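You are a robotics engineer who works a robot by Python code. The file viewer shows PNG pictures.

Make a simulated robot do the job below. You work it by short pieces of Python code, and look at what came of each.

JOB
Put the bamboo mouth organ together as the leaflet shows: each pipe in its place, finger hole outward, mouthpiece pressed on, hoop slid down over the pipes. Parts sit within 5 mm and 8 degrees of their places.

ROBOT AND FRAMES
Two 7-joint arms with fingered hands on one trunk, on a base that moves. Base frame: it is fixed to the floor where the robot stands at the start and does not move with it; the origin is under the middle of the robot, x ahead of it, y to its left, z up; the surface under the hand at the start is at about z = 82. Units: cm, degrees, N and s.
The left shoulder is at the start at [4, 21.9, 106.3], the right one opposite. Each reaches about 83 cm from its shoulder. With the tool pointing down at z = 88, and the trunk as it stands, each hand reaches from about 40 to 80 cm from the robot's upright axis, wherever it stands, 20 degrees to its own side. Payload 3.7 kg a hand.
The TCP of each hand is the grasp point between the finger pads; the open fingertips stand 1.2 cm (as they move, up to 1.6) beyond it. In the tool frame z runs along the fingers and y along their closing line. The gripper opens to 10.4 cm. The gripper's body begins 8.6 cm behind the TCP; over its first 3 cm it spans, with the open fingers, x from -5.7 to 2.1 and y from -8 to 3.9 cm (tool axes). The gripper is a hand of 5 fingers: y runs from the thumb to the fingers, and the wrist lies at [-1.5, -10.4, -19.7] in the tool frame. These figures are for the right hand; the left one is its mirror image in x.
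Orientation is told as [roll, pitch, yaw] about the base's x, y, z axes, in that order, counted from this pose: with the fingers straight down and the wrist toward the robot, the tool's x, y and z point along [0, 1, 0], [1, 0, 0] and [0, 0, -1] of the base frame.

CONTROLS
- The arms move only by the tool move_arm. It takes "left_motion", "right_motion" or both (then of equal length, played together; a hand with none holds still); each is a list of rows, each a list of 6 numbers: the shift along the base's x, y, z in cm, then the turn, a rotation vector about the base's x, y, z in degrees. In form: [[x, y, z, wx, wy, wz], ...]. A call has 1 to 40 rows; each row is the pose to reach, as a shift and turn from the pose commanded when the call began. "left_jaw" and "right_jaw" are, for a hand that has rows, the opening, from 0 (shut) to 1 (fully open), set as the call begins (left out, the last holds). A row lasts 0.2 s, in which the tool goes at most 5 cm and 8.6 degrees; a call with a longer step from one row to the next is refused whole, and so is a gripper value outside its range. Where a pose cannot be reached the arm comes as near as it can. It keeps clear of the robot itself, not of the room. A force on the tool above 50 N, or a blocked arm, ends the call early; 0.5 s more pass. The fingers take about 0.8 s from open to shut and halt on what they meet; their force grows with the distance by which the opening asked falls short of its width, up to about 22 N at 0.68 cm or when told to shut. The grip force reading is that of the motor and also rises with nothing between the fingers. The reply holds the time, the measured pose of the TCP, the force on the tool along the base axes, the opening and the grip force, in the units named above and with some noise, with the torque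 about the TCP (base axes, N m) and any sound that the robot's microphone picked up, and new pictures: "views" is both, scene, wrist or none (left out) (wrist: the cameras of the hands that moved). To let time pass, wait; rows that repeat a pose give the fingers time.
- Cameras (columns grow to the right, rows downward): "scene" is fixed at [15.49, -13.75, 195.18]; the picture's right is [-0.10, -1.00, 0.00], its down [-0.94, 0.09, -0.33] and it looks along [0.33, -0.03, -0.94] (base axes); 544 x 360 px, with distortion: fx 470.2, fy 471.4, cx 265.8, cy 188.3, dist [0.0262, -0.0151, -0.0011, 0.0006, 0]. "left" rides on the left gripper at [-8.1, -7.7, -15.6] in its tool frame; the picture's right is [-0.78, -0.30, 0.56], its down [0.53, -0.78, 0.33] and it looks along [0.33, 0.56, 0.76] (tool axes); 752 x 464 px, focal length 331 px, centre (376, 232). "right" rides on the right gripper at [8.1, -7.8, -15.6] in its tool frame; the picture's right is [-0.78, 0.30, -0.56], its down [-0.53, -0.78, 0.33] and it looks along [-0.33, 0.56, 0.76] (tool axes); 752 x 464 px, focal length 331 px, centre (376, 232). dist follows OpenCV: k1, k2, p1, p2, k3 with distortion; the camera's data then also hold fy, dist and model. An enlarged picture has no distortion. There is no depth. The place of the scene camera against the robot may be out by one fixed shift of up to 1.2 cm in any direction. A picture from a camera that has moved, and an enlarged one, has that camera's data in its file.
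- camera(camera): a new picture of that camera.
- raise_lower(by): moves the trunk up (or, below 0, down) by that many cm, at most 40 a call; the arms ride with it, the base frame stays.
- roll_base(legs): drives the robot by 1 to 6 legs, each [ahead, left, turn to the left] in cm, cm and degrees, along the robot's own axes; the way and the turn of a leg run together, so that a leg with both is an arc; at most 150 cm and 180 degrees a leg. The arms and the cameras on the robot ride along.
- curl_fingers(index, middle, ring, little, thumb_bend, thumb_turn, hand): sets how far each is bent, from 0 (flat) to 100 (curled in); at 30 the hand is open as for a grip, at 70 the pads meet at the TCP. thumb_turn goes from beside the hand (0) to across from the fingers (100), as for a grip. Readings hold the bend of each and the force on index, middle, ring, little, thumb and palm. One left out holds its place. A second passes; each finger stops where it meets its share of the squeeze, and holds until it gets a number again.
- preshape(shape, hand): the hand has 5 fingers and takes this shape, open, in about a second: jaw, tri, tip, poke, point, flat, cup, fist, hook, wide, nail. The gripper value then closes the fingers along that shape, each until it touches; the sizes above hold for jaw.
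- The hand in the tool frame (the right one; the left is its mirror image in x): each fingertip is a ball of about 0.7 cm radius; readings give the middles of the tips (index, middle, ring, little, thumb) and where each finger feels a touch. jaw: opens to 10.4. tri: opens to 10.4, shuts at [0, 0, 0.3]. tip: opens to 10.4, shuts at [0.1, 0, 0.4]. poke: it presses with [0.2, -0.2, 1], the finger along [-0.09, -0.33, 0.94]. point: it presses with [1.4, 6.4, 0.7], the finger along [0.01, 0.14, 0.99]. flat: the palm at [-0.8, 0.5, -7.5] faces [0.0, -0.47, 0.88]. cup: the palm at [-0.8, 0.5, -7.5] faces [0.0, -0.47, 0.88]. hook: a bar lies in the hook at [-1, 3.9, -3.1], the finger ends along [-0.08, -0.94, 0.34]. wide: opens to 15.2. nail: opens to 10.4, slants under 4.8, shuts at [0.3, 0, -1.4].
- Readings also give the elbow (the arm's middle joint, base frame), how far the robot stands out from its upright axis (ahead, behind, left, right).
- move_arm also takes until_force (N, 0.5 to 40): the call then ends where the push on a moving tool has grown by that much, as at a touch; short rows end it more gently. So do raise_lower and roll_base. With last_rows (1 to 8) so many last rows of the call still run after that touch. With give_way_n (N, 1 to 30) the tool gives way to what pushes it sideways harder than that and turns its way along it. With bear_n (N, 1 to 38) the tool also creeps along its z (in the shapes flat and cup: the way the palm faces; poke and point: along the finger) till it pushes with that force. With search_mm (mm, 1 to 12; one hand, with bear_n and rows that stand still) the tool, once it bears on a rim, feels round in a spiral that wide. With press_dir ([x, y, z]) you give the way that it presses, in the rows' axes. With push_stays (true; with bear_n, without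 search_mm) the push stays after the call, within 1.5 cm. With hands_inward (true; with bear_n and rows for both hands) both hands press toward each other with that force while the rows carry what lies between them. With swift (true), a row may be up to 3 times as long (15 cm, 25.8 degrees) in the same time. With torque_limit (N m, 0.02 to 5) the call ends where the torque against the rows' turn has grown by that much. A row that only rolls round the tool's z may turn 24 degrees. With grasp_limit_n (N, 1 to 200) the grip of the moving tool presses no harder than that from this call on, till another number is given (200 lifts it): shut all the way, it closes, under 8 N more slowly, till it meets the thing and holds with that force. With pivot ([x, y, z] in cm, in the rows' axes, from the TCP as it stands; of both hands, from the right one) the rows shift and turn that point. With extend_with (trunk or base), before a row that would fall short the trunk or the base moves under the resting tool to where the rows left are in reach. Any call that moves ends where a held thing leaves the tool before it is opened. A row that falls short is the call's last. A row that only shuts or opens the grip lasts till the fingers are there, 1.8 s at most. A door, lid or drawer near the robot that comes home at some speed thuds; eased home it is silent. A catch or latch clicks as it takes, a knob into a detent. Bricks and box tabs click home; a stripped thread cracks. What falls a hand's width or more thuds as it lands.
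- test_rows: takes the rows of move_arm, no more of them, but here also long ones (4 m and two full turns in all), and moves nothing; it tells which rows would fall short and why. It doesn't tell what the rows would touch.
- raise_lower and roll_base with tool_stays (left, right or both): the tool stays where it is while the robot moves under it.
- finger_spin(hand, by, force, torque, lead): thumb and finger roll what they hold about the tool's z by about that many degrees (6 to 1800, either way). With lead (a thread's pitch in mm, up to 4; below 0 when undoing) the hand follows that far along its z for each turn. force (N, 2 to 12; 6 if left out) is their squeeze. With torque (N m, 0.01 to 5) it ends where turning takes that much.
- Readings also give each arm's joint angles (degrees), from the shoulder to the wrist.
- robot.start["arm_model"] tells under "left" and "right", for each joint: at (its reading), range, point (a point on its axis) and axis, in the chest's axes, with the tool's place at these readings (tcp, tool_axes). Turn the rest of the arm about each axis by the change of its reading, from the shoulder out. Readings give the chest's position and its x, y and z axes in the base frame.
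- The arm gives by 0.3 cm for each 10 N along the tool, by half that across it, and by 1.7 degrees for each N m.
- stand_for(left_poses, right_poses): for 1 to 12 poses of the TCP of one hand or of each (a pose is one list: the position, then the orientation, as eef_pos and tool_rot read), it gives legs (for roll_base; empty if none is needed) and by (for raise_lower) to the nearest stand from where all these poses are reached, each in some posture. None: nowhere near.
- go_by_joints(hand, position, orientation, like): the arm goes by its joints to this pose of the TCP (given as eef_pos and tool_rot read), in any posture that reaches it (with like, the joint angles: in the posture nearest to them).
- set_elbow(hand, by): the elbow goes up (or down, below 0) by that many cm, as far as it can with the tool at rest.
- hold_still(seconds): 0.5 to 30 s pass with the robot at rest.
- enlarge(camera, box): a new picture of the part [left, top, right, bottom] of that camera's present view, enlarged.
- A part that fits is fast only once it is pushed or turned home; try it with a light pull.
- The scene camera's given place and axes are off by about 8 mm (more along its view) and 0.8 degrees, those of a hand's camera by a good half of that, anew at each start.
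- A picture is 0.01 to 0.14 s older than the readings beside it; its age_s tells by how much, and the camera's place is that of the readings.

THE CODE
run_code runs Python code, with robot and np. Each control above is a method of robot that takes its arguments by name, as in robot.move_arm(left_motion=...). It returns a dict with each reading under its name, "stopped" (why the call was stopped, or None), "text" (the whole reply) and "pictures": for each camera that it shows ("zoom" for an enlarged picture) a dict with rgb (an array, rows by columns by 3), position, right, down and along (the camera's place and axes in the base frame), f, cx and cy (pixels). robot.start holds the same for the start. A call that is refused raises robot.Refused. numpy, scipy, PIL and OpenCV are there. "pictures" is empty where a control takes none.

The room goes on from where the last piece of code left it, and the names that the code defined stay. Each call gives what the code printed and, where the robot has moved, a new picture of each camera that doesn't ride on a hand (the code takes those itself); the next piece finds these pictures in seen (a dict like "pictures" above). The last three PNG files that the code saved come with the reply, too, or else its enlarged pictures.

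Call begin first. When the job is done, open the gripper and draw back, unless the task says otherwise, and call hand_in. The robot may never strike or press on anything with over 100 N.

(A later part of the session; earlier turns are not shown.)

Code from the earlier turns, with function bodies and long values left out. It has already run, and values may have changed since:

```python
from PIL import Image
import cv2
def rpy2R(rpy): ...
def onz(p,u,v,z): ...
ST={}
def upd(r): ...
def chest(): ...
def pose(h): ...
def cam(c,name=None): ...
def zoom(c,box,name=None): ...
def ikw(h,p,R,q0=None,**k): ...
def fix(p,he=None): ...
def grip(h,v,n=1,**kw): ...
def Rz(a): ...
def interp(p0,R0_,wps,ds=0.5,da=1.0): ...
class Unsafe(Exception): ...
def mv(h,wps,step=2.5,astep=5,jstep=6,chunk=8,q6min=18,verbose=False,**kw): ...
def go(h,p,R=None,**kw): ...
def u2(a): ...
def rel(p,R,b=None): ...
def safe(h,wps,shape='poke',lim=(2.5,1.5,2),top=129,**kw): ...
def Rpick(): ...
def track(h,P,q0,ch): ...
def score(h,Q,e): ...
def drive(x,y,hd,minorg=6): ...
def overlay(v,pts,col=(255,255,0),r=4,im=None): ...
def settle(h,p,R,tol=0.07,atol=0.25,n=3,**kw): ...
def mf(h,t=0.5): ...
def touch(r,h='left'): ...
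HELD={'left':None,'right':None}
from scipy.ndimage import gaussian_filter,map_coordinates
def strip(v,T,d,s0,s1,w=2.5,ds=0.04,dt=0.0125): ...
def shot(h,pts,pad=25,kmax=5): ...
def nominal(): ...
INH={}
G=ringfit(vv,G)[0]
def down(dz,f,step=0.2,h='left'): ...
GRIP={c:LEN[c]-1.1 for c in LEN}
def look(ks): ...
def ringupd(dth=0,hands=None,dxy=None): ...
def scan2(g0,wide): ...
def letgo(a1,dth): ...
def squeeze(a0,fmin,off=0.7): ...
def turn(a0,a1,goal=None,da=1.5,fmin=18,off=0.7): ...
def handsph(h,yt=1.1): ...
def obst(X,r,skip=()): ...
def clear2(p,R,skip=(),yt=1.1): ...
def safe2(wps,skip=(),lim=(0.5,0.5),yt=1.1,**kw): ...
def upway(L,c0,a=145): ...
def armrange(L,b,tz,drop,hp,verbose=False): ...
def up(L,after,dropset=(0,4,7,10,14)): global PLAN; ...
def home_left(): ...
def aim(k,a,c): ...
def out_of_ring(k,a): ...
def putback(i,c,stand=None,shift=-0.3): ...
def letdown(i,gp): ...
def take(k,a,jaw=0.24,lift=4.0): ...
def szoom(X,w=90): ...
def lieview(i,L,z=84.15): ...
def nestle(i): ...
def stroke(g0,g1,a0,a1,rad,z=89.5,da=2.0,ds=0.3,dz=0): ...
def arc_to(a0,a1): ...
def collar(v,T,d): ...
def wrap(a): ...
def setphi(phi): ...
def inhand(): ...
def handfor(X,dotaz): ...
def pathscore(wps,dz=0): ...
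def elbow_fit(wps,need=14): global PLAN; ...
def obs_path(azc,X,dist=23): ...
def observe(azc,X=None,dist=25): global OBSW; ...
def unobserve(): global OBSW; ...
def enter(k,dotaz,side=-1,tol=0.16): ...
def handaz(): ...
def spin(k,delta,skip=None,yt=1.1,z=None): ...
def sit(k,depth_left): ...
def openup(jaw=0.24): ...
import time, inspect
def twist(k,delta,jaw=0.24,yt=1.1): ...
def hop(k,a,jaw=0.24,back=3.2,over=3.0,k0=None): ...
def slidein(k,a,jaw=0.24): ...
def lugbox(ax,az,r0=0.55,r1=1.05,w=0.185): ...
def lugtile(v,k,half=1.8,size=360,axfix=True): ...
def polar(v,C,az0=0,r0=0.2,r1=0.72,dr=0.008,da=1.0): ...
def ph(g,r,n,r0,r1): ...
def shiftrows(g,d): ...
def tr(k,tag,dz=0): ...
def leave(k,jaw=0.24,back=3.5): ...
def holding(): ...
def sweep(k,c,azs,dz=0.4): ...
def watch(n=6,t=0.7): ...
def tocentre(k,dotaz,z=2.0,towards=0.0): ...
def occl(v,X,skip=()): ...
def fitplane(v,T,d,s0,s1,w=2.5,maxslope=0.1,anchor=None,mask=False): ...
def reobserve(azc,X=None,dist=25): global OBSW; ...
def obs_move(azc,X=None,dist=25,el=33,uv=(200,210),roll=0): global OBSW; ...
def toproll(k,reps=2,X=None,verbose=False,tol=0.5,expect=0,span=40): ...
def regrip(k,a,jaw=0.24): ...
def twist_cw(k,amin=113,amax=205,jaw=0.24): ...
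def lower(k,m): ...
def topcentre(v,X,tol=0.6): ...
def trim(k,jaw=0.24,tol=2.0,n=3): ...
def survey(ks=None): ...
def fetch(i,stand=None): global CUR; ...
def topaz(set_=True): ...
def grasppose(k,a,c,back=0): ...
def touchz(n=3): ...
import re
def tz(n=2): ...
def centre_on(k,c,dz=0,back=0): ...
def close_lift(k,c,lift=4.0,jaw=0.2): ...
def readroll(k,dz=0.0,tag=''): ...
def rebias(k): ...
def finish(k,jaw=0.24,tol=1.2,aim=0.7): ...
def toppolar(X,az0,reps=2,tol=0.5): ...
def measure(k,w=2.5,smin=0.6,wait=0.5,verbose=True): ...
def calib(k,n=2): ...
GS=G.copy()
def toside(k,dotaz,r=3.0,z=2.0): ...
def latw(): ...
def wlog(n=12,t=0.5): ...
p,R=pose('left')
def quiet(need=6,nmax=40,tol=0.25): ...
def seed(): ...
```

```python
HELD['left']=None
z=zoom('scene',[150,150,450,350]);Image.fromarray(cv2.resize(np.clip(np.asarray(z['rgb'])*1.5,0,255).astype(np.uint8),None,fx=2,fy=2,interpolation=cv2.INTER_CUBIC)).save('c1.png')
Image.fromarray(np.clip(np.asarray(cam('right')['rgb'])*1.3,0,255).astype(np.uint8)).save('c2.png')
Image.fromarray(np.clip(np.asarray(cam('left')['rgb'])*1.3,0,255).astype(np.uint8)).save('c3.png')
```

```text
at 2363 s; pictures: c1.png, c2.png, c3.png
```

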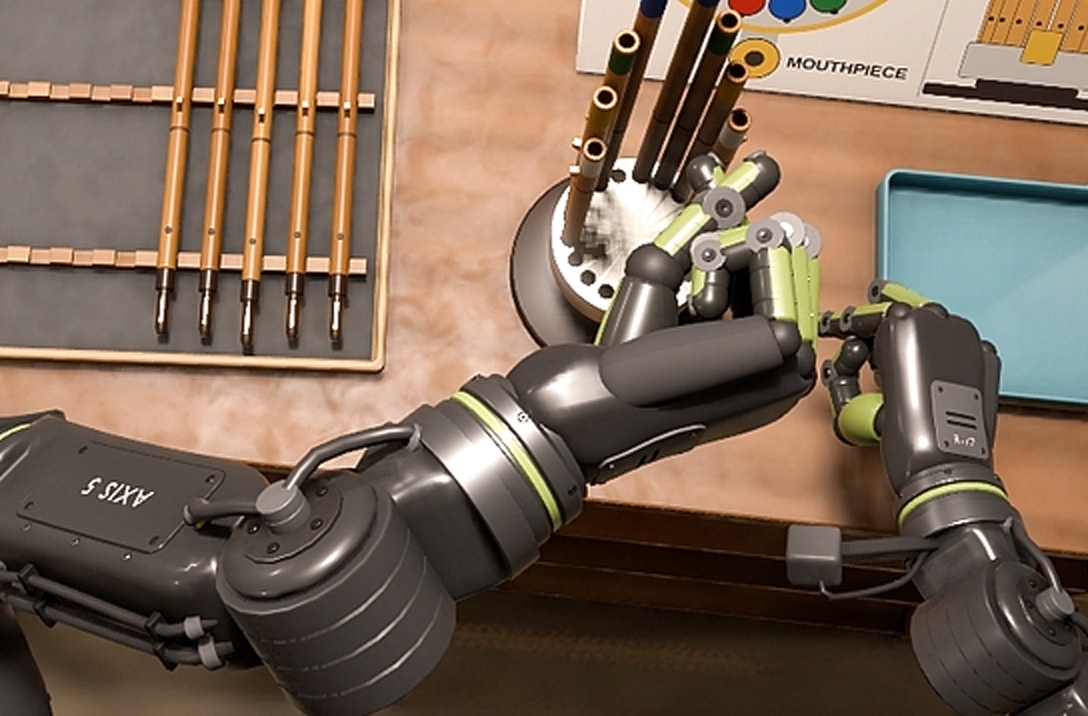

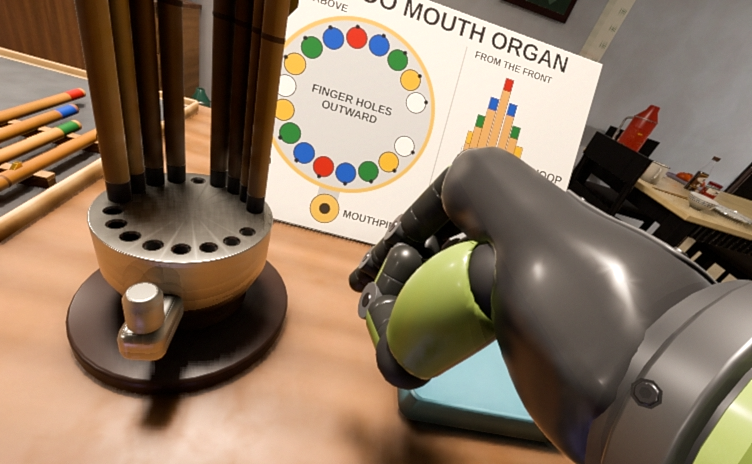

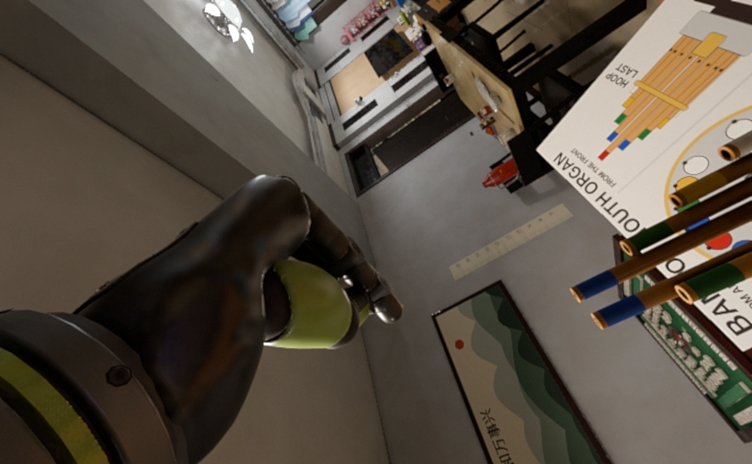

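```python
grip('left',0.3);print(ST['left_fingertips'],mf('left'))
safe('left',[PLAN[0][2]],'tri',step=2.5,astep=5);home_left();unobserve();G[:]=GS
z=cam('scene');Image.fromarray(cv2.resize(np.clip(np.asarray(z['rgb'])*1.6,0,255).astype(np.uint8),None,fx=2,fy=2,interpolation=cv2.INTER_CUBIC)).save('c1.png')
Image.fromarray(np.clip(np.asarray(cam('right')['rgb'])*1.3,0,255).astype(np.uint8)).save('c2.png')
Image.fromarray(np.clip(np.asarray(cam('left')['rgb'])*1.3,0,255).astype(np.uint8)).save('c3.png')
```

```text
[[-0.03, 2.24, 0.47], [0.89, -0.42, -4.7], [2.53, -0.69, -5.59], [3.71, -0.77, -6.22], [-0.03, -2.27, 0.29]] [-0.16  0.41  0.08]
at 2376 s; pictures: scene, c1.png, c2.png, c3.png
```

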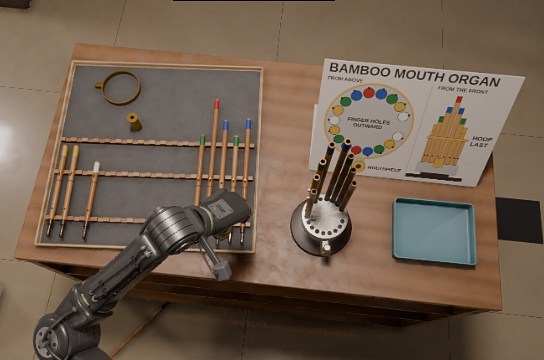

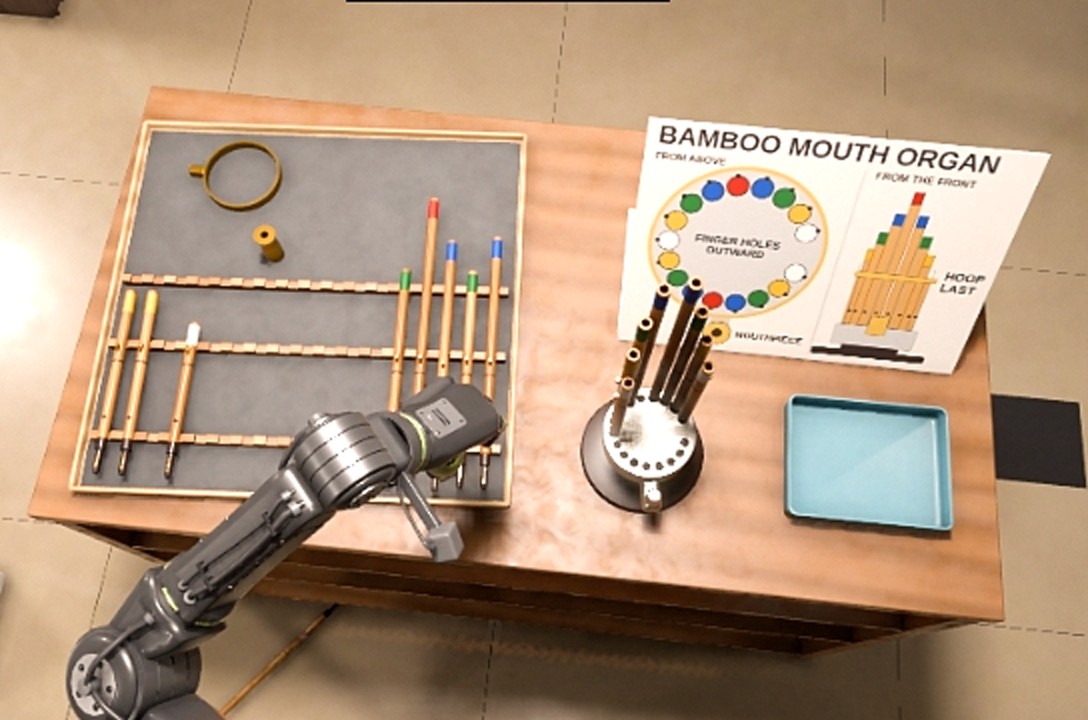

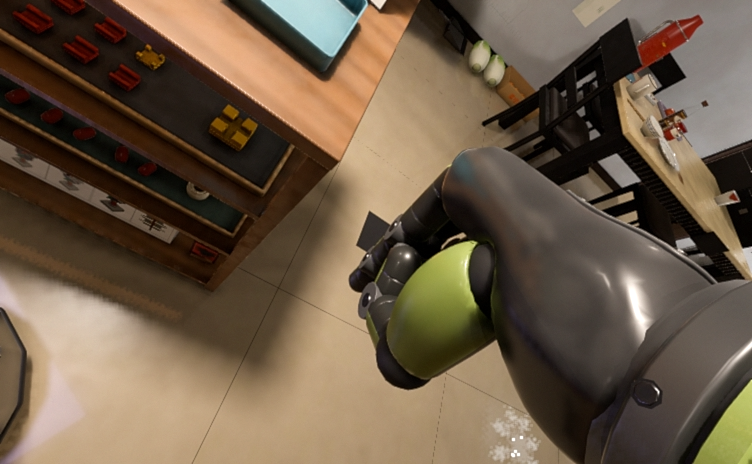

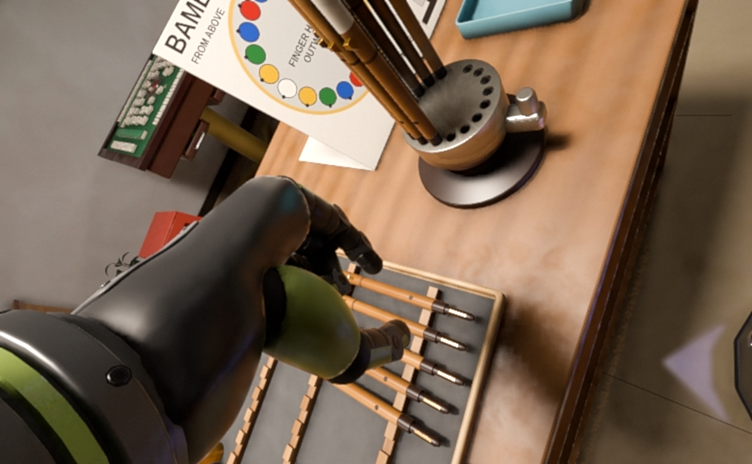

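```python
z=zoom('scene',[70,270,205,360]);z['h']='scene';Image.fromarray(cv2.resize(np.clip(np.asarray(z['rgb'])*2.0,0,255).astype(np.uint8),None,fx=2,fy=2,interpolation=cv2.INTER_CUBIC)).save('c1.png')
q=fix(dict(seen['scene'],h='scene'))
A=onz(q,167,303,0.6);B=onz(q,112,357,0.6);d=(B-A)/np.linalg.norm(B-A);print(A,B,np.linalg.norm(B-A),'top end about',A+39.25*d)
print(ST['robot x, y, heading'],ST['stands out'],ST['trunk travel left (down, up)'],ST['chest position'])
am=robot.start['arm_model']['left'];print(am)
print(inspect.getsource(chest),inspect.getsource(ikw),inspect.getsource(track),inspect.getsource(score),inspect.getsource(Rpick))
```

```text
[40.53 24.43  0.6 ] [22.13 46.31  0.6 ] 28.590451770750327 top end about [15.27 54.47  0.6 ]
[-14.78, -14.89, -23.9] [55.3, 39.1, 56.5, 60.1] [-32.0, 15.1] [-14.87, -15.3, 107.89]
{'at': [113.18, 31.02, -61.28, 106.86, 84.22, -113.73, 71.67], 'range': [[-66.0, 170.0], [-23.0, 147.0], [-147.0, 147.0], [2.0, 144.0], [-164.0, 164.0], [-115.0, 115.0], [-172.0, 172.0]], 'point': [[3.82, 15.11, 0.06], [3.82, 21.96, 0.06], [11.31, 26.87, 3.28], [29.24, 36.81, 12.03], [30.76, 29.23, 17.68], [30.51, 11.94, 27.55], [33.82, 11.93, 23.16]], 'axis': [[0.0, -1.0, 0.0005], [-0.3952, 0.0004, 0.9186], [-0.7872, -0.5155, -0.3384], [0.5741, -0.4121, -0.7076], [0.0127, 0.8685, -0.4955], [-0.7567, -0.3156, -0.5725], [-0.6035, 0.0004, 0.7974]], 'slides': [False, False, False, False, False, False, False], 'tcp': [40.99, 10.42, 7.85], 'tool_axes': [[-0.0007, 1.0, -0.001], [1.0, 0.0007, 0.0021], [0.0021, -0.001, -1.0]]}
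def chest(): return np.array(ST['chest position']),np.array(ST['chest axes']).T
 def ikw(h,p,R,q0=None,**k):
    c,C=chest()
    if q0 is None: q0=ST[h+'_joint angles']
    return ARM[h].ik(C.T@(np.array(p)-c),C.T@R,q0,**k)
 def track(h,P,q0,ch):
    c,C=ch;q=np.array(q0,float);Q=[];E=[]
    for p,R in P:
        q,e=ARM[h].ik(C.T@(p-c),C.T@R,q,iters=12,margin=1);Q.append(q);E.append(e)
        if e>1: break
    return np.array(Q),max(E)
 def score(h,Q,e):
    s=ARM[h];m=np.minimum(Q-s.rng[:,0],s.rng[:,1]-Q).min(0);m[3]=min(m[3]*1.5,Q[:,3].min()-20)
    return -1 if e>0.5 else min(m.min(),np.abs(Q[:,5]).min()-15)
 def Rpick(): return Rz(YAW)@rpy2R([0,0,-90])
at 2376 s; pictures: c1.png
```

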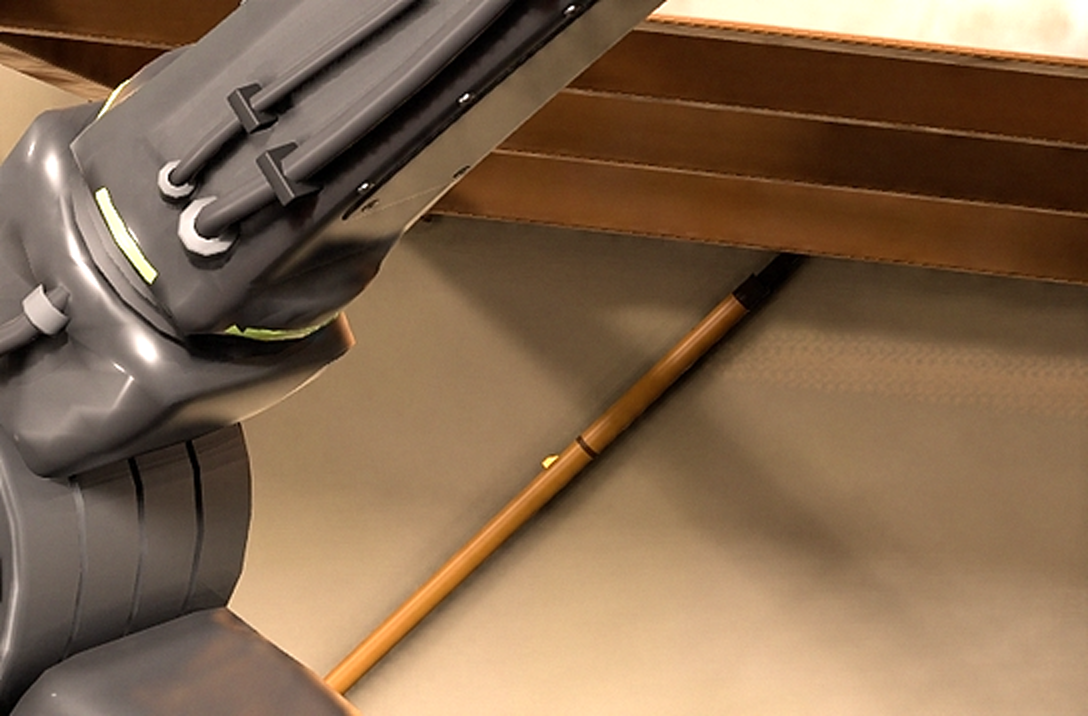

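```python
print({k:robot.start[k] for k in('stands out','trunk travel left (down, up)','chest position')})
FT=np.array([40.9,24.0,0.6]);FD=(B-A)/np.linalg.norm(B-A);FG=FT+36.6*FD;fy=np.degrees(np.arctan2(FD[1],FD[0]))-90;print(FG,fy)
q0=np.array(ST['left_joint angles']);print(q0)
c0=(np.array([50,28,100-107.9]),rpy2R([0,0,-30]));I3=(np.zeros(3),np.eye(3));out=[]
for hd in(-10,-20,-30,-40):
  for dy in(20,24,28,31):
    for dx in(-14,-7,0,7,14):
        yaw=fy-hd;Rf=rpy2R([0,0,yaw]);P=np.array([3.8,22,0])+dy*u2(yaw)+dx*u2(yaw+90)+[0,0,0.9-75.9]
        W=[(np.array([38,45,-15.]),rpy2R([0,0,0])),(np.r_[P[:2]+[6,6],-50],rpy2R([0,0,yaw-25])),(P+[0,0,10],Rf),(P,Rf)]
        Q,e=track('left',interp(*c0,W,3,6),q0,I3);ax=FG-Rz(hd)@P
        out.append((round(score('left',Q,e),1),hd,dy,dx,np.round(P),np.round(ax[:2]),np.round(Q[-1]),round(float(np.abs(Q[:,5]).min()))))
out.sort(key=lambda o:-o[0])
for o in out[:12]: print(o)
print(robot.stand_for(left_poses=[[float(x) for x in np.r_[FG[:2],0.9,0,0,fy]]]))
```

```text
{'stands out': [54.7, 39.8, 44.0, 50.4], 'trunk travel left (down, up)': [-30.0, 17.1], 'chest position': [0.2, -0.04, 106.2]}
[17.35 52.01  0.6 ] 40.056193926785824
[ 78.2  61.4 -51.2 102.1  84.6 -82.4   7.7]
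(np.float64(22.7), -10, 20, -14, array([ 27.,  28., -75.]), array([-15.,  29.]), array([ 17.,  22., -92.,  47., -10., -54., 146.]), 45)
(np.float64(22.5), -10, 24, -14, array([ 30.,  31., -75.]), array([-18.,  26.]), array([ 18.,  23., -90.,  42.,  -9., -48., 143.]), 44)
(np.float64(22.2), -20, 24, -14, array([ 28.,  36., -75.]), array([-21.,  28.]), array([ 19.,  26., -94.,  42.,  -1., -48., 150.]), 44)
(np.float64(19.9), -20, 20, -14, array([ 26.,  32., -75.]), array([-18.,  30.]), array([ 18.,  25., -95.,  47.,  -2., -54., 152.]), 45)
(np.float64(18.9), -10, 28, -7, array([ 27.,  39., -75.]), array([-16.,  18.]), array([ 19.,  30., -99.,  43., -10., -42., 153.]), 36)
(np.float64(15.9), -10, 24, -7, array([ 25.,  36., -75.]), array([-13.,  21.]), array([  18.,   30., -102.,   49.,  -10.,  -49.,  156.]), 38)
(np.float64(15.7), -10, 31, -7, array([ 29.,  41., -75.]), array([-18.,  16.]), array([ 19.,  29., -94.,  36., -11., -35., 150.]), 34)
(np.float64(15.1), -30, 24, -14, array([ 25.,  40., -75.]), array([-24.,  30.]), array([ 20.,  29., -99.,  42.,   7., -48., 157.]), 44)
(np.float64(15.0), -10, 28, -14, array([ 33.,  34., -75.]), array([-21.,  24.]), array([ 20.,  22., -87.,  35.,  -9., -41., 140.]), 41)
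(np.float64(14.9), -20, 28, -14, array([ 30.,  39., -75.]), array([-24.,  25.]), array([ 20.,  26., -92.,  35.,  -0., -41., 147.]), 41)
(np.float64(14.9), -30, 28, -14, array([ 27.,  44., -75.]), array([-27.,  28.]), array([ 20.,  29., -99.,  35.,   9., -41., 154.]), 41)
(np.float64(13.6), -10, 20, -7, array([ 22.,  33., -75.]), array([-10.,  23.]), array([  17.,   28., -105.,   53.,  -10.,  -55.,  158.]), 40)
{'stopped': None, 'text': 'legs: [[7.5, 37.5, 0.0], [0.0, 0.0, 30.0]]\nby: -30.0', 'legs': [[7.5, 37.5, 0.0], [0.0, 0.0, 30.0]], 'by': -30.0, 'pictures': {}}
at 2376 s; pictures: scene
```

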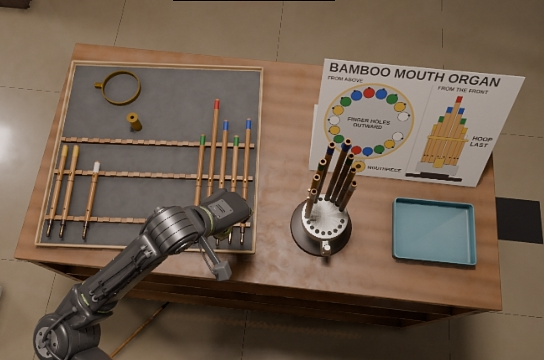

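```python
FST=(-19,24.5,-15)
print(drive(*FST));hd=ST['robot x, y, heading'][2]
r=upd(robot.preshape(shape='tri',hand='left'));grip('left',0.3);print(ST['left_fingertips'],ST['left_shape'])
W1=rel([38,45,93],[0,0,0]);print(W1[0])
mv('left',[W1],step=3,astep=6)
W2=(np.r_[FG[:2]+[2,5],60],rpy2R([0,0,fy-20]));mv('left',[W2],step=3,astep=6);print(ST['left_joint angles'],pose('left')[0],ST['chest position'])
Image.fromarray(np.clip(np.asarray(cam('left')['rgb'])*1.3,0,255).astype(np.uint8)).save('c1.png')
Image.fromarray(np.clip(np.asarray(cam('right')['rgb'])*1.3,0,255).astype(np.uint8)).save('c2.png')
```

```text
[-19.21, 24.59, -14.8]
[[-0.95, 2.3, 0.32], [0.92, 2.36, 0.36], [2.49, -0.7, -5.55], [3.56, -0.73, -6.19], [-0.04, -2.32, 0.26]] tri
[29.02 58.38 93.  ]
[39.3, 79.3, -101.7, 116.8, -3.3, -57.6, 124.4] [19.31 57.02 59.92] [-19.35, 24.46, 107.76]
at 2389 s; pictures: scene, c1.png, c2.png
```

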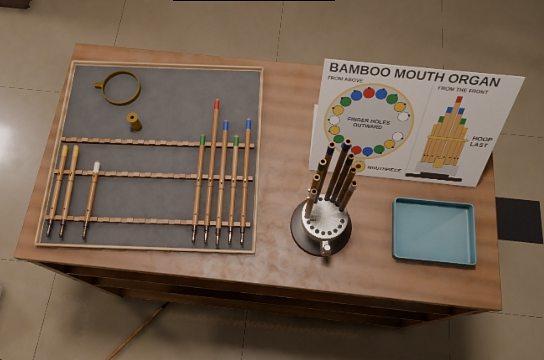

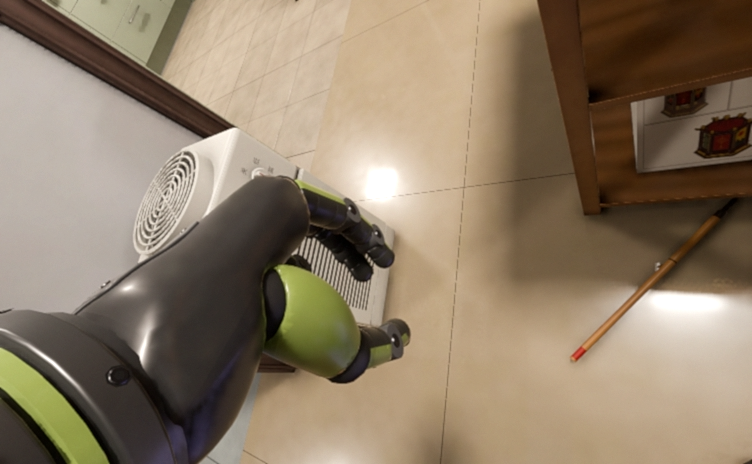

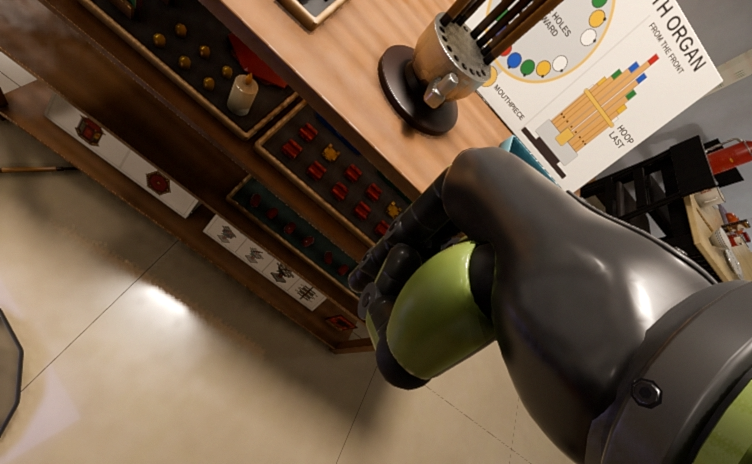

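```python
v=cam('left');v['h']='left';q=fix(v)
print('appliance base corners',onz(q,393,236,0),onz(q,384,322,0),'top corner (h 60?)',onz(q,237,127,50))
print('pipe top',onz(q,572,361,0.6),'collar',onz(q,716,217,0.6),'foot',onz(q,735,200,0.6),'leg',onz(q,592,213,0))
v=cam('right');v['h']='right';q=fix(v);print('base rim',[np.linalg.norm(onz(q,22,370,z)[:2]-ST['robot x, y, heading'][:2]).round(1) for z in(5,15,25)])
W3=(np.r_[FG[:2],50],rpy2R([0,0,fy]));mv('left',[W3],step=3,astep=6);print(ST['left_joint angles'],ST['left_elbow'],ST['right_elbow'])
r=upd(robot.raise_lower(by=-30));print(r['stopped'],pose('left')[0],pose('right')[0],ST['trunk travel left (down, up)'],ST['chest position'])
Image.fromarray(np.clip(np.asarray(cam('left')['rgb'])*1.3,0,255).astype(np.uint8)).save('c1.png')
```

```text
appliance base corners [53.06 91.    0.  ] [29.06 94.81  0.  ] top corner (h 60?) [58.66 94.7  50.  ]
pipe top [17.6  53.03  0.6 ] collar [39.71 25.86  0.6 ] foot [42.03 22.69  0.6 ] leg [45.93 42.89  0.  ]
base rim [np.float64(25.6), np.float64(27.3), np.float64(29.1)]
[33.8, 55.5, -102.9, 99.7, 3.3, -73.0, 144.3] [6.87, 66.56, 91.26] [-31.98, -27.47, 109.38]
None [17.5  52.08 20.27] [  7.23 -23.83  65.11] [-1.7, 45.5] [-19.27, 24.35, 78.11]
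at 2395 s; pictures: scene, c1.png
```

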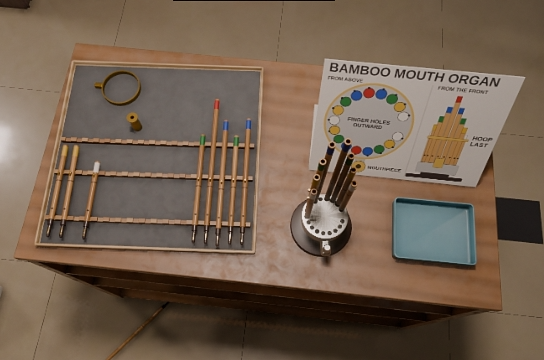

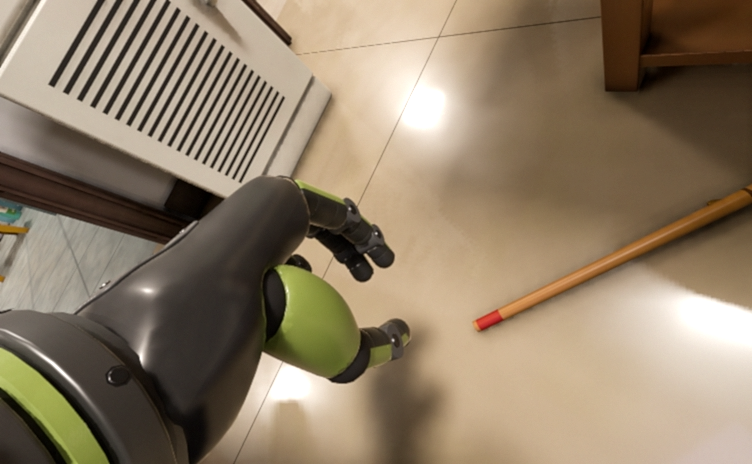

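```python
def floorfit(T,d,name='pick'):
    upd(robot.hold_still(seconds=0.6));v=shot('left',[T+41*d,T+22*d],pad=30);q=fitplane(v,T,d,23,35.5,2.2,0.12);f=fix(v)
    P=[]
    for X in q['P']: u=X-q['o'];P.append(q['o']+u*(0.6-q['o'][2])/u[2])
    d2=(P[1]-P[0])/np.linalg.norm(P[1]-P[0]);T2=P[1]-q['s'][1]*d2
    im,ok,S,Tt,n=strip(v,T2,d2,33,42,0.2,0.02,0.05);red=np.log(im[...,0].mean(1)+5)-np.log(im[...,1].mean(1)+5);g=gaussian_filter(red,3,order=1);s_lo,s_hi=S[g.argmax()],S[g.argmin()]
    Image.fromarray(overlay(v,[T2+s*d2 for s in np.arange(25.25,40,1)],(0,255,0),2)).save(name+'.png');print('score',q['score'],'foot',T2,'dir',np.degrees(np.arctan2(d2[1],d2[0])).round(1),'band',s_lo,s_hi);return T2,d2,s_lo,s_hi
v=cam('left');v['h']='left';top=onz(fix(v),476,327,0.6);print(top)
FT=top-39.25*FD
FT,FD,lo_,hi_=floorfit(FT,FD)
fy=np.degrees(np.arctan2(FD[1],FD[0]))-90;GRIP['R']=36.85;FG=FT+GRIP['R']*FD
upd(robot.raise_lower(by=-1.5))
mv('left',[(np.r_[FG[:2],6.5],rpy2R([0,0,fy]))],step=2,astep=4);print(ST['left_joint angles'],pose('left')[0],ST['chest position'])
FT,FD,lo_,hi_=floorfit(FT,FD,'c1')
```

```text
[17.68 52.8   0.6 ]
score 2.58 foot [42.26 22.18  0.6 ] dir 129.0 band 36.40000000000053 39.00000000000094
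[26.8, 35.9, -102.0, 63.4, 1.6, -56.1, 147.1] [18.93 50.61  6.45] [-19.21, 24.36, 76.57]
score 2.58 foot [42.27 22.19  0.6 ] dir 128.9 band 36.480000000000544 38.62000000000088
at 2399 s; pictures: scene, pick.png, c1.png
```

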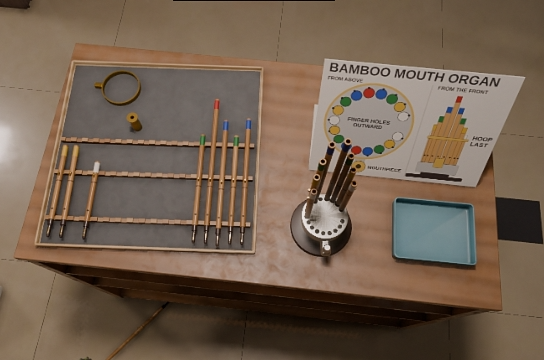

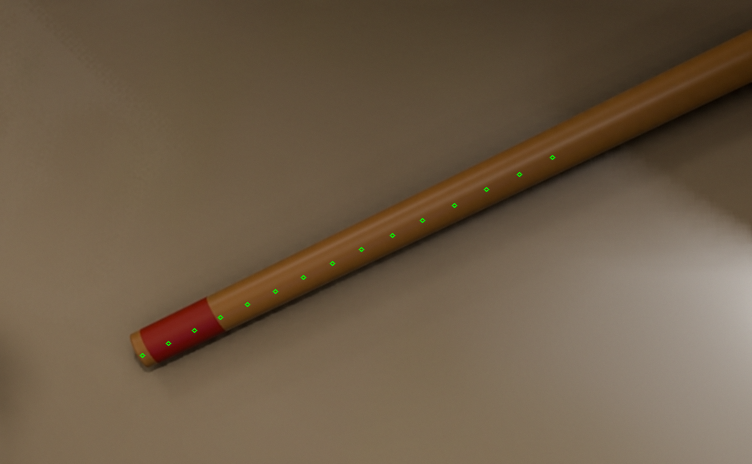

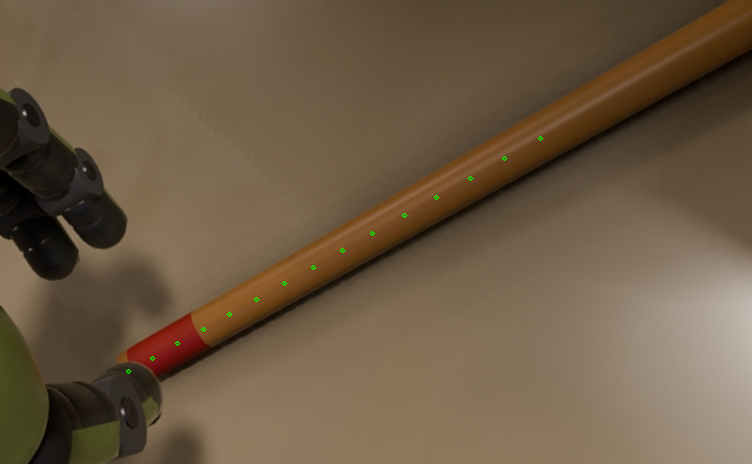

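```python
fy=np.degrees(np.arctan2(FD[1],FD[0]))-90;FG=FT+(GRIP['R']+0.05)*FD;Rf=rpy2R([0,0,fy])
go('left',np.r_[FG[:2],2.4],Rf,step=1.2,jaw=0.2);print(settle('left',np.r_[FG[:2],2.2],Rf),ST['left_joint angles'],ST['left_fingertips'])
r=down(1.5,2.0,0.12);print(pose('left')[0],touch(r),ST['left_finger forces'],mf('left'))
Image.fromarray(np.asarray(zoom('left',[300,150,560,360])['rgb'])).save('c1.png')
```

```text
(array([-0.04,  0.02, -0.09]), array([-0.14,  0.01, -0.05])) [23.8, 26.4, -102.9, 44.0, 0.6, -46.8, 150.0] [[-0.89, 1.72, 0.43], [0.75, 1.76, 0.4], [2.45, -0.69, -5.49], [3.76, -0.79, -6.17], [0.05, -1.89, 0.36]]
down 1.10 of 1.5 F [-0.4, 0.5, 0.2] stop True []
[19.25 50.84  1.19] [] [0.1, 0.0, 0.1, 0.0, 0.2, 0.1] [ 0.38 -0.07  0.04]
at 2405 s; pictures: scene, c1.png
```

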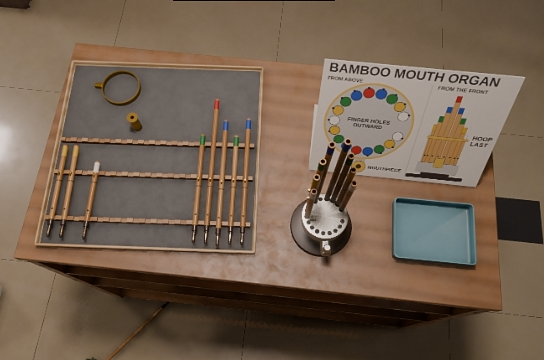

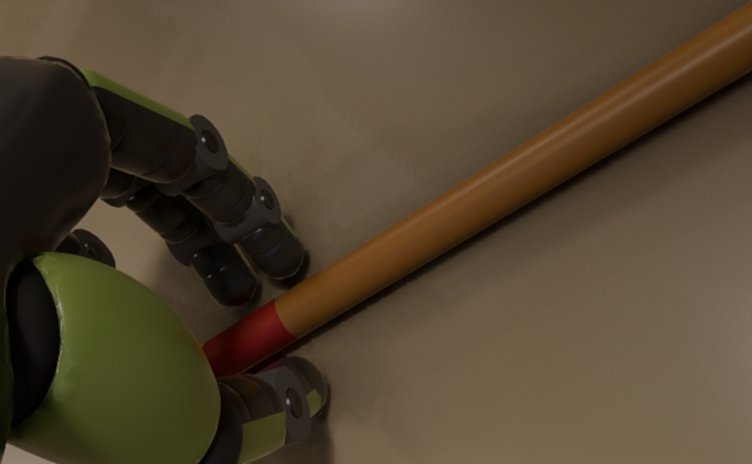

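```python
for it in range(6):
    upd(robot.move_arm(left_motion=[[0,0,-0.07,0,0,0]]*2));F=mf('left');print(pose('left')[0],F,ST['left_finger forces'])
    if F[2]>2.5: break
r=grip('left',0.0,grasp_limit_n=6);r=upd(robot.hold_still(seconds=0.6));print(touch(r),ST['left_finger forces'],ST['left_fingertips'],ST['left_mean force'],pose('left')[0])
Image.fromarray(np.asarray(zoom('left',[300,150,560,360])['rgb'])).save('c1.png')
```

```text
[19.25 50.8   1.16] [-0.43 -0.14  3.03] [0.0, 0.3, 0.1, 0.1, 2.5, 0.0]
['left_touch: [[-0.75, 0.28, 0.54], [0.84, 0.28, 0.54], -, -, [-0.01, -1.36, 0.86]]'] [2.1, 4.4, 0.0, 0.0, 9.4, 0.0] [[-0.79, 0.76, 0.47], [0.91, 0.63, 0.4], [2.46, -0.76, -5.79], [3.62, -0.79, -6.39], [0.13, -1.51, 0.4]] [-1.78, -1.4, 6.19] [19.1  50.71  1.24]
at 2408 s; pictures: scene, c1.png
```

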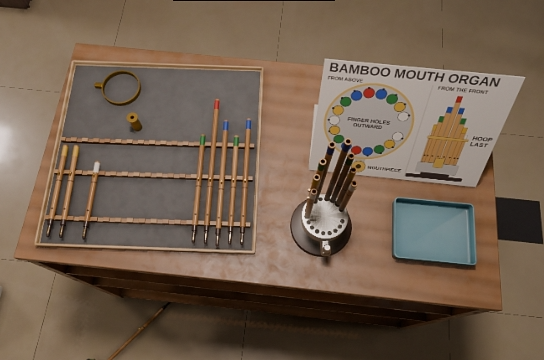

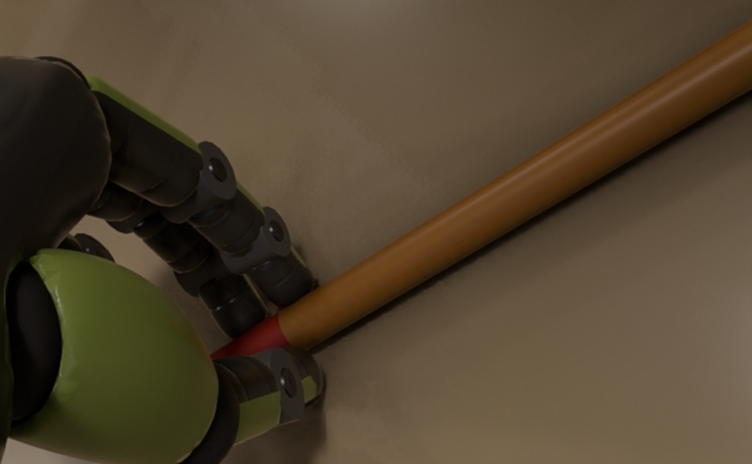

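```python
r=grip('left',0.0,grasp_limit_n=200,n=3);r=upd(robot.hold_still(seconds=0.5));print(touch(r),ST['left_finger forces'],ST['left_fingertips'],ST['left_mean force'],pose('left')[0])
upd(robot.move_arm(left_motion=[[0,0,0.25*j,0,0,0] for j in range(1,6)]))
for it in range(10):
    r=upd(robot.hold_still(seconds=1.0));print(touch(r),ST['left_finger forces'],latw() if False else '')
print(ST['left_fingertips'],ST['left_mean force'],ST['left_torque'])
Image.fromarray(np.asarray(zoom('left',[300,80,752,360])['rgb'])).save('c1.png')
```

```text
['left_touch: [[-0.8, 0.17, 0.52], [0.52, 0.16, 0.49], -, -, [0.07, -0.95, 0.46]]'] [8.7, 12.9, 0.0, 0.0, 23.3, 0.1] [[-0.84, 0.77, 0.39], [0.61, 0.56, 0.41], [2.57, -0.6, -6.45], [3.68, -0.6, -7.0], [0.0, -1.38, 0.38]] [-1.18, -0.73, 5.0] [19.19 50.83  1.35]
['left_touch: [[-1.03, 0.21, 0.57], [0.96, 0.21, 0.41], -, -, [0.13, -0.96, 0.5]]'] [9.7, 12.2, 0.0, 0.1, 21.1, 0.1] 
['left_touch: [[-1.02, 0.21, 0.55], [1.0, 0.26, 0.44], -, -, [0.13, -0.84, 0.5]]'] [9.6, 12.3, 0.1, 0.0, 21.1, 0.0] 
['left_touch: [[-0.88, 0.19, 0.5], [0.95, 0.12, 0.48], -, -, [0.13, -0.85, 0.5]]'] [9.6, 11.8, 0.1, 0.1, 20.8, 0.0] 
['left_touch: [[-0.96, 0.15, 0.54], [0.99, 0.16, 0.58], -, -, [0.1, -0.92, 0.5]]'] [9.6, 11.8, 0.1, 0.1, 20.8, 0.0] 
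['left_touch: [[-0.94, 0.17, 0.48], [1.04, 0.12, 0.53], -, -, [0.06, -0.87, 0.44]]'] [9.6, 11.8, 0.1, 0.0, 20.8, 0.1] 
['left_touch: [[-0.94, 0.22, 0.51], [1.06, 0.23, 0.5], -, -, [0.13, -0.9, 0.52]]'] [9.7, 11.8, 0.0, 0.0, 20.9, 0.0] 
['left_touch: [[-0.85, 0.19, 0.5], [0.73, 0.23, 0.45], -, -, [0.04, -0.9, 0.51]]'] [8.8, 13.2, 0.0, 0.1, 21.3, 0.0] 
['left_touch: [[-0.89, 0.2, 0.47], [0.69, 0.25, 0.45], -, -, [0.07, -0.89, 0.53]]'] [8.6, 13.3, 0.0, 0.0, 21.4, 0.1] 
['left_touch: [[-0.95, 0.26, 0.48], [0.71, 0.15, 0.43], -, -, [0.07, -0.88, 0.52]]'] [8.7, 13.3, 0.0, 0.0, 21.4, 0.0] 
['left_touch: [[-0.86, 0.2, 0.54], [1.06, 0.2, 0.44], -, -, [0.02, -0.93, 0.53]]'] [10.2, 11.7, 0.0, 0.0, 21.5, 0.0] 
[[-0.94, 0.65, 0.4], [1.05, 0.57, 0.41], [2.55, -0.39, -6.62], [3.73, -0.6, -7.11], [0.07, -1.36, 0.4]] [-0.33, 0.02, -0.29] [0.0, 0.01, -0.04]
at 2421 s; pictures: scene, c1.png
```

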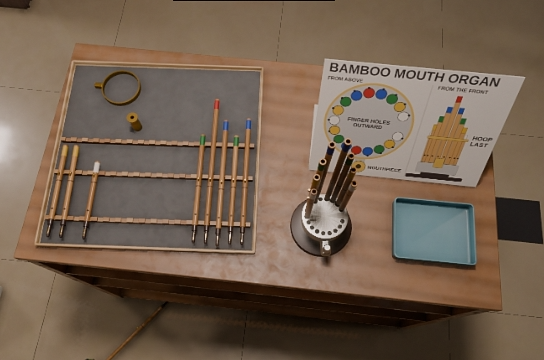

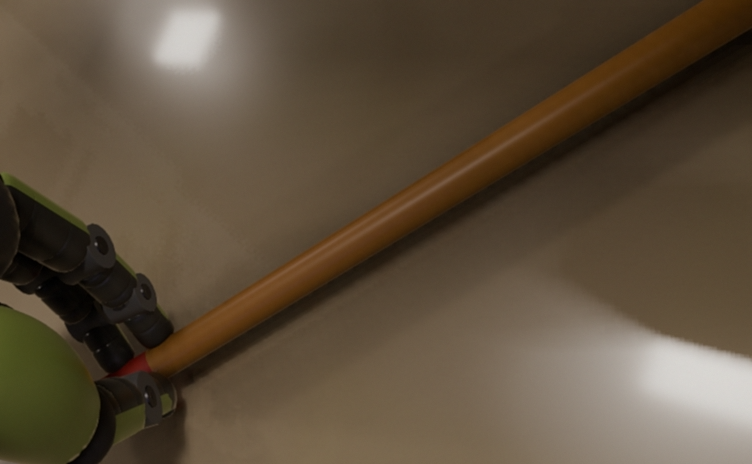

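```python
def holding():
    f=ST['left_finger forces'];t=np.array(ST['left_fingertips'],float);w=t[0,1]-t[4,1]
    if min(f[0]+f[1],f[4])<8 or not 1.55<w<2.9: raise Unsafe('grip lost? %s %s %s'%(f,ST['left_opening'],w))
def tzs(n=2,t=0.5):
    Z=[]
    for _ in range(n):
        r=upd(robot.hold_still(seconds=t));tt=touch(r);v=[[float(x) for x in s.split(',')] for s in re.findall(r'\[([-\d., ]+)\]',tt[0])] if tt else []
        if len(v)>=2: Z.append((np.mean([a[2] for a in v[:-1]])+v[-1][2])/2)
    return round(float(np.mean(Z)),3) if Z else None
def inview():
    T,d=nominal();L=HELD['left'];p,R=pose('left');v=zoom('left',[380,70,752,300]);v['h']='left'
    q=fitplane(v,T,d,max(L-16,0.6),L-3.5,2.8,0.25,(L,0.7));y=R[:,1];off=float(-(q['N']@(T-q['o']))/(q['N']@y))
    A_,B_=q['P'];d2=(B_-A_)/np.linalg.norm(B_-A_);T2=B_-q['s'][1]*d2
    im,ok,S,Tt,n=strip(v,T2,d2,L-3.5,L+0.3,0.25,0.02,0.05);c=np.log(im+5).mean(1);g=np.linalg.norm(gaussian_filter(c-c.mean(1,keepdims=True),(3,0),order=(1,0)),axis=1)
    return round(off,2),round(float(S[g.argmax()]-L),2),q['score']
HELD['left']=GRIP['R'];INH.clear();CUR=7
p,R=pose('left');go('left',p+7*FD+[0,0,1.5],R,step=0.8);holding();go('left',pose('left')[0]+[0,0,1.5],R,step=0.6);print(pose('left')[0],ST['left_joint angles'])
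for it in range(8): print(tzs(4,1.0),inview(),ST['left_finger forces'])
Image.fromarray(np.asarray(cam('left')['rgb'])).save('c1.png');Image.fromarray(np.clip(np.asarray(zoom('scene',[70,270,205,360])['rgb'])*2.0,0,255).astype(np.uint8)).save('c2.png')
```

```text
[14.74 56.2   5.23] [21.7, 40.3, -103.8, 63.2, -5.8, -52.9, 155.6]
0.509 (-0.85, -0.1, 1.79) [8.8, 12.2, 0.1, 0.0, 20.1, 0.0]
0.493 (-0.85, -0.08, 1.79) [8.2, 12.3, 0.0, 0.0, 20.0, 0.1]
None (-4.62, 0.1, 1.02) [0.1, 0.1, 0.1, 0.0, 0.0, 0.0]
None (-4.63, 0.16, 1.03) [0.1, 0.0, 0.1, 0.0, 0.0, 0.0]
None (-4.47, 0.14, 1.03) [0.1, 0.1, 0.0, 0.0, 0.0, 0.0]
None (-4.49, 0.12, 1.03) [0.0, 0.1, 0.1, 0.1, 0.0, 0.0]
None (-4.63, 0.14, 1.02) [0.0, 0.1, 0.1, 0.1, 0.0, 0.0]
None (-4.47, 0.18, 1.02) [0.0, 0.1, 0.0, 0.0, 0.0, 0.0]
at 2456 s; pictures: scene, c1.png, c2.png
```

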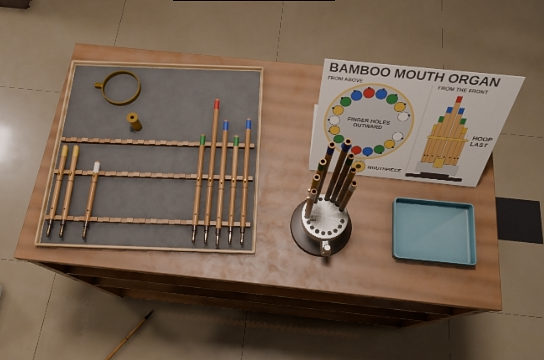

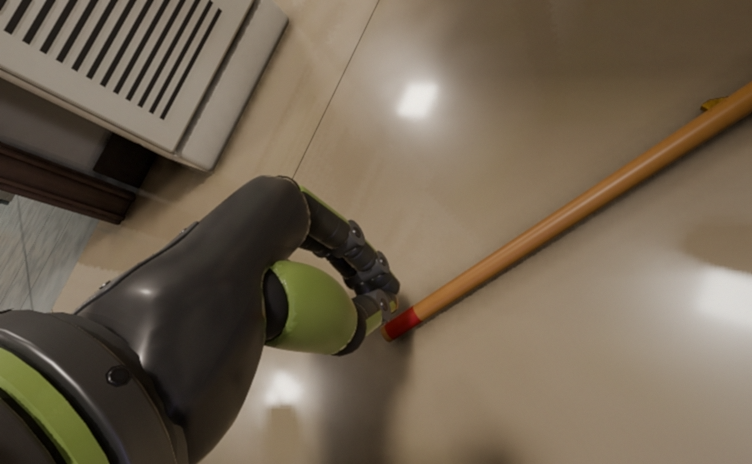

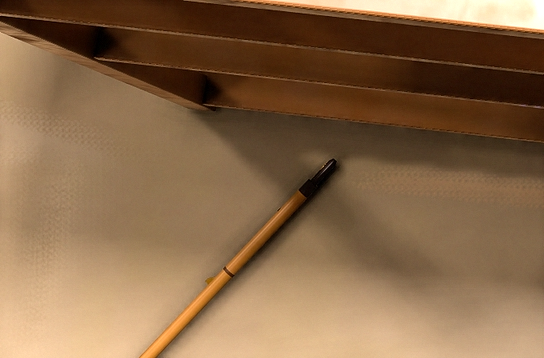

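```python
HELD['left']=None;grip('left',0.3);go('left',pose('left')[0]+[0,0,6],step=2)
v=cam('left');v['h']='left'
z=zoom('scene',[70,270,205,360]);z['h']='scene';qs=fix(z);foot=onz(qs,335,160,0.5);mid=onz(qs,145,356,0.6);print(foot,mid)
FD=(mid-foot)*[1,1,0];FD/=np.linalg.norm(FD);FT=np.r_[foot[:2],0.6]
FT,FD,lo_,hi_=floorfit(FT,FD);FT=FT+(lo_-36.45)*FD;FT,FD,lo_,hi_=floorfit(FT,FD)
FG=FT+19.8*FD;fy=np.degrees(np.arctan2(FD[1],FD[0]))-90;print(FG,fy)
tgt=FG[:2]-(Rz(-15)@[28,36,0])[:2];print('stand',tgt)
r=upd(robot.preshape(shape='nail',hand='left'));print(r['text'][:900])
```

```text
[38.49 29.84  0.5 ] [21.77 48.55  0.6 ]
score 2.63 foot [38.49 29.8   0.6 ] dir 132.3 band 35.660000000000416 38.26000000000082
score 2.66 foot [39.04 29.24  0.6 ] dir 132.4 band 36.44000000000054 39.06000000000095
[25.7  43.87  0.6 ] 42.38169865967686
stand [-10.67  16.34]
t: 2460.8
left_eef_pos: [14.71, 56.23, 11.38]
left_tool_rot: [0.0, -0.1, 39.0]
left_contact_force: [0.1, -0.1, -0.4]
left_torque: [-0.02, 0.01, 0.0]
left_opening: 9.88
left_grasp_force: 0.1
left_shape: nail
left_bend: [30.0, 92.0, 95.0, 96.0, 33.0, 97.0]
left_finger forces: [0.0, 0.0, 0.1, 0.0, 0.0, 0.1]
left_fingertips: [[-0.09, 5.76, 0.3], [0.86, -0.28, -4.52], [2.46, -0.67, -5.44], [3.56, -0.83, -6.2], [0.06, -5.85, 0.18]]
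left_joint angles: [25.6, 50.9, -104.2, 83.0, -4.3, -61.5, 151.9]
left_elbow: [4.97, 64.85, 56.87]
right_eef_pos: [7.23, -23.64, 63.59]
right_tool_rot: [-0.1, 0.0, -4.8]
right_contact_force: [0.5, -0.4, 1.6]
right_torque: [0.01, 0.0, 0.01]
right_opening: 0.0
right_grasp_force: 0.0
right_shape: poke
right_bend: [71.0, 93.0, 95.0, 96.0, 100.0, 100.0]
right_finger forces: [0.0, 0.1, 0.1, 0.1, 0.0, 0.0]
right_fingertips: [[0.33, -0.01, 0.23], [-0.88, -0.28, -4.68], [-2.
at 2461 s; pictures: scene, pick.png
```

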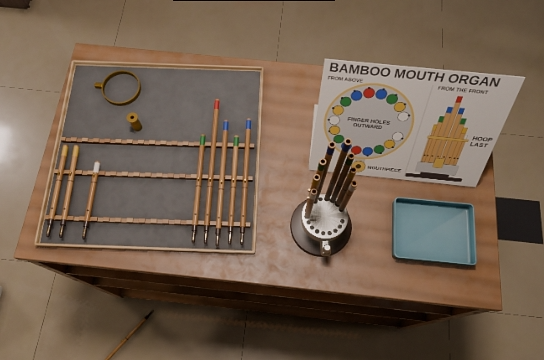

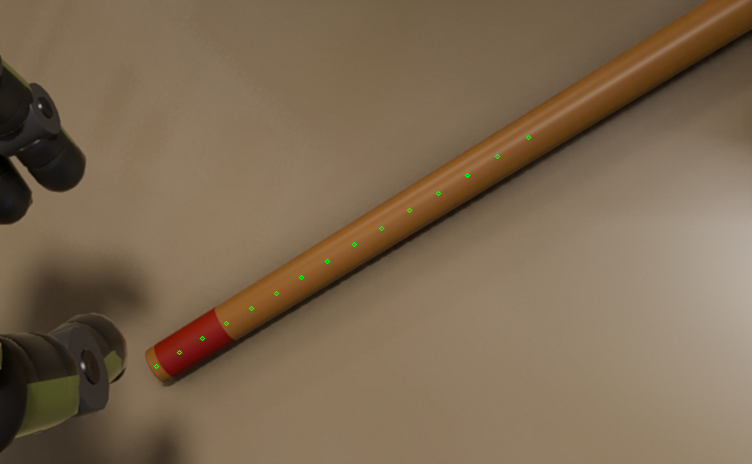

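```python
print(drive(-11.3,17.0,-15));grip('left',0.23);print(ST['left_fingertips'],ST['left_opening'])
Rf=rpy2R([0,0,fy]);mv('left',[(np.r_[FG[:2],6.0],Rf)],step=2,astep=4);print(ST['left_joint angles'],pose('left')[0],ST['chest position'],ST['left_elbow'])
def floorfit2(T,d,s0,s1,name='pick'):
    upd(robot.hold_still(seconds=0.6));v=shot('left',[T+(s1+5)*d,T+(s0-5)*d],pad=30);q=fitplane(v,T,d,s0,s1,2.2,0.12)
    P=[]
    for X in q['P']: u=X-q['o'];P.append(q['o']+u*(0.6-q['o'][2])/u[2])
    d2=(P[1]-P[0])/np.linalg.norm(P[1]-P[0]);T2=P[1]-q['s'][1]*d2;sc_,gc=collar(v,T2,d2)
    Image.fromarray(overlay(v,[T2+s*d2 for s in np.arange(0,22,1)],(0,255,0),2)).save(name+'.png');print('score',q['score'],'foot',T2,'dir',np.degrees(np.arctan2(d2[1],d2[0])).round(1),'collar',sc_);return T2,d2,sc_
FT,FD,sc_=floorfit2(FT,FD,5,17)
```

```text
[-11.08, 16.76, -14.6]
[[-0.15, 1.86, -1.43], [0.91, -0.41, -4.7], [2.46, -0.67, -5.44], [3.56, -0.83, -6.2], [-0.19, -2.01, -1.41]] 2.39
[24.7, 36.0, -100.2, 63.3, 1.8, -57.3, 149.0] [25.73 43.78  6.07] [-11.26, 16.81, 76.39] [13.03, 50.71, 52.03]
score 2.37 foot [39.   29.19  0.6 ] dir 132.4 collar 4.724241370392894
at 2467 s; pictures: scene, pick.png
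```

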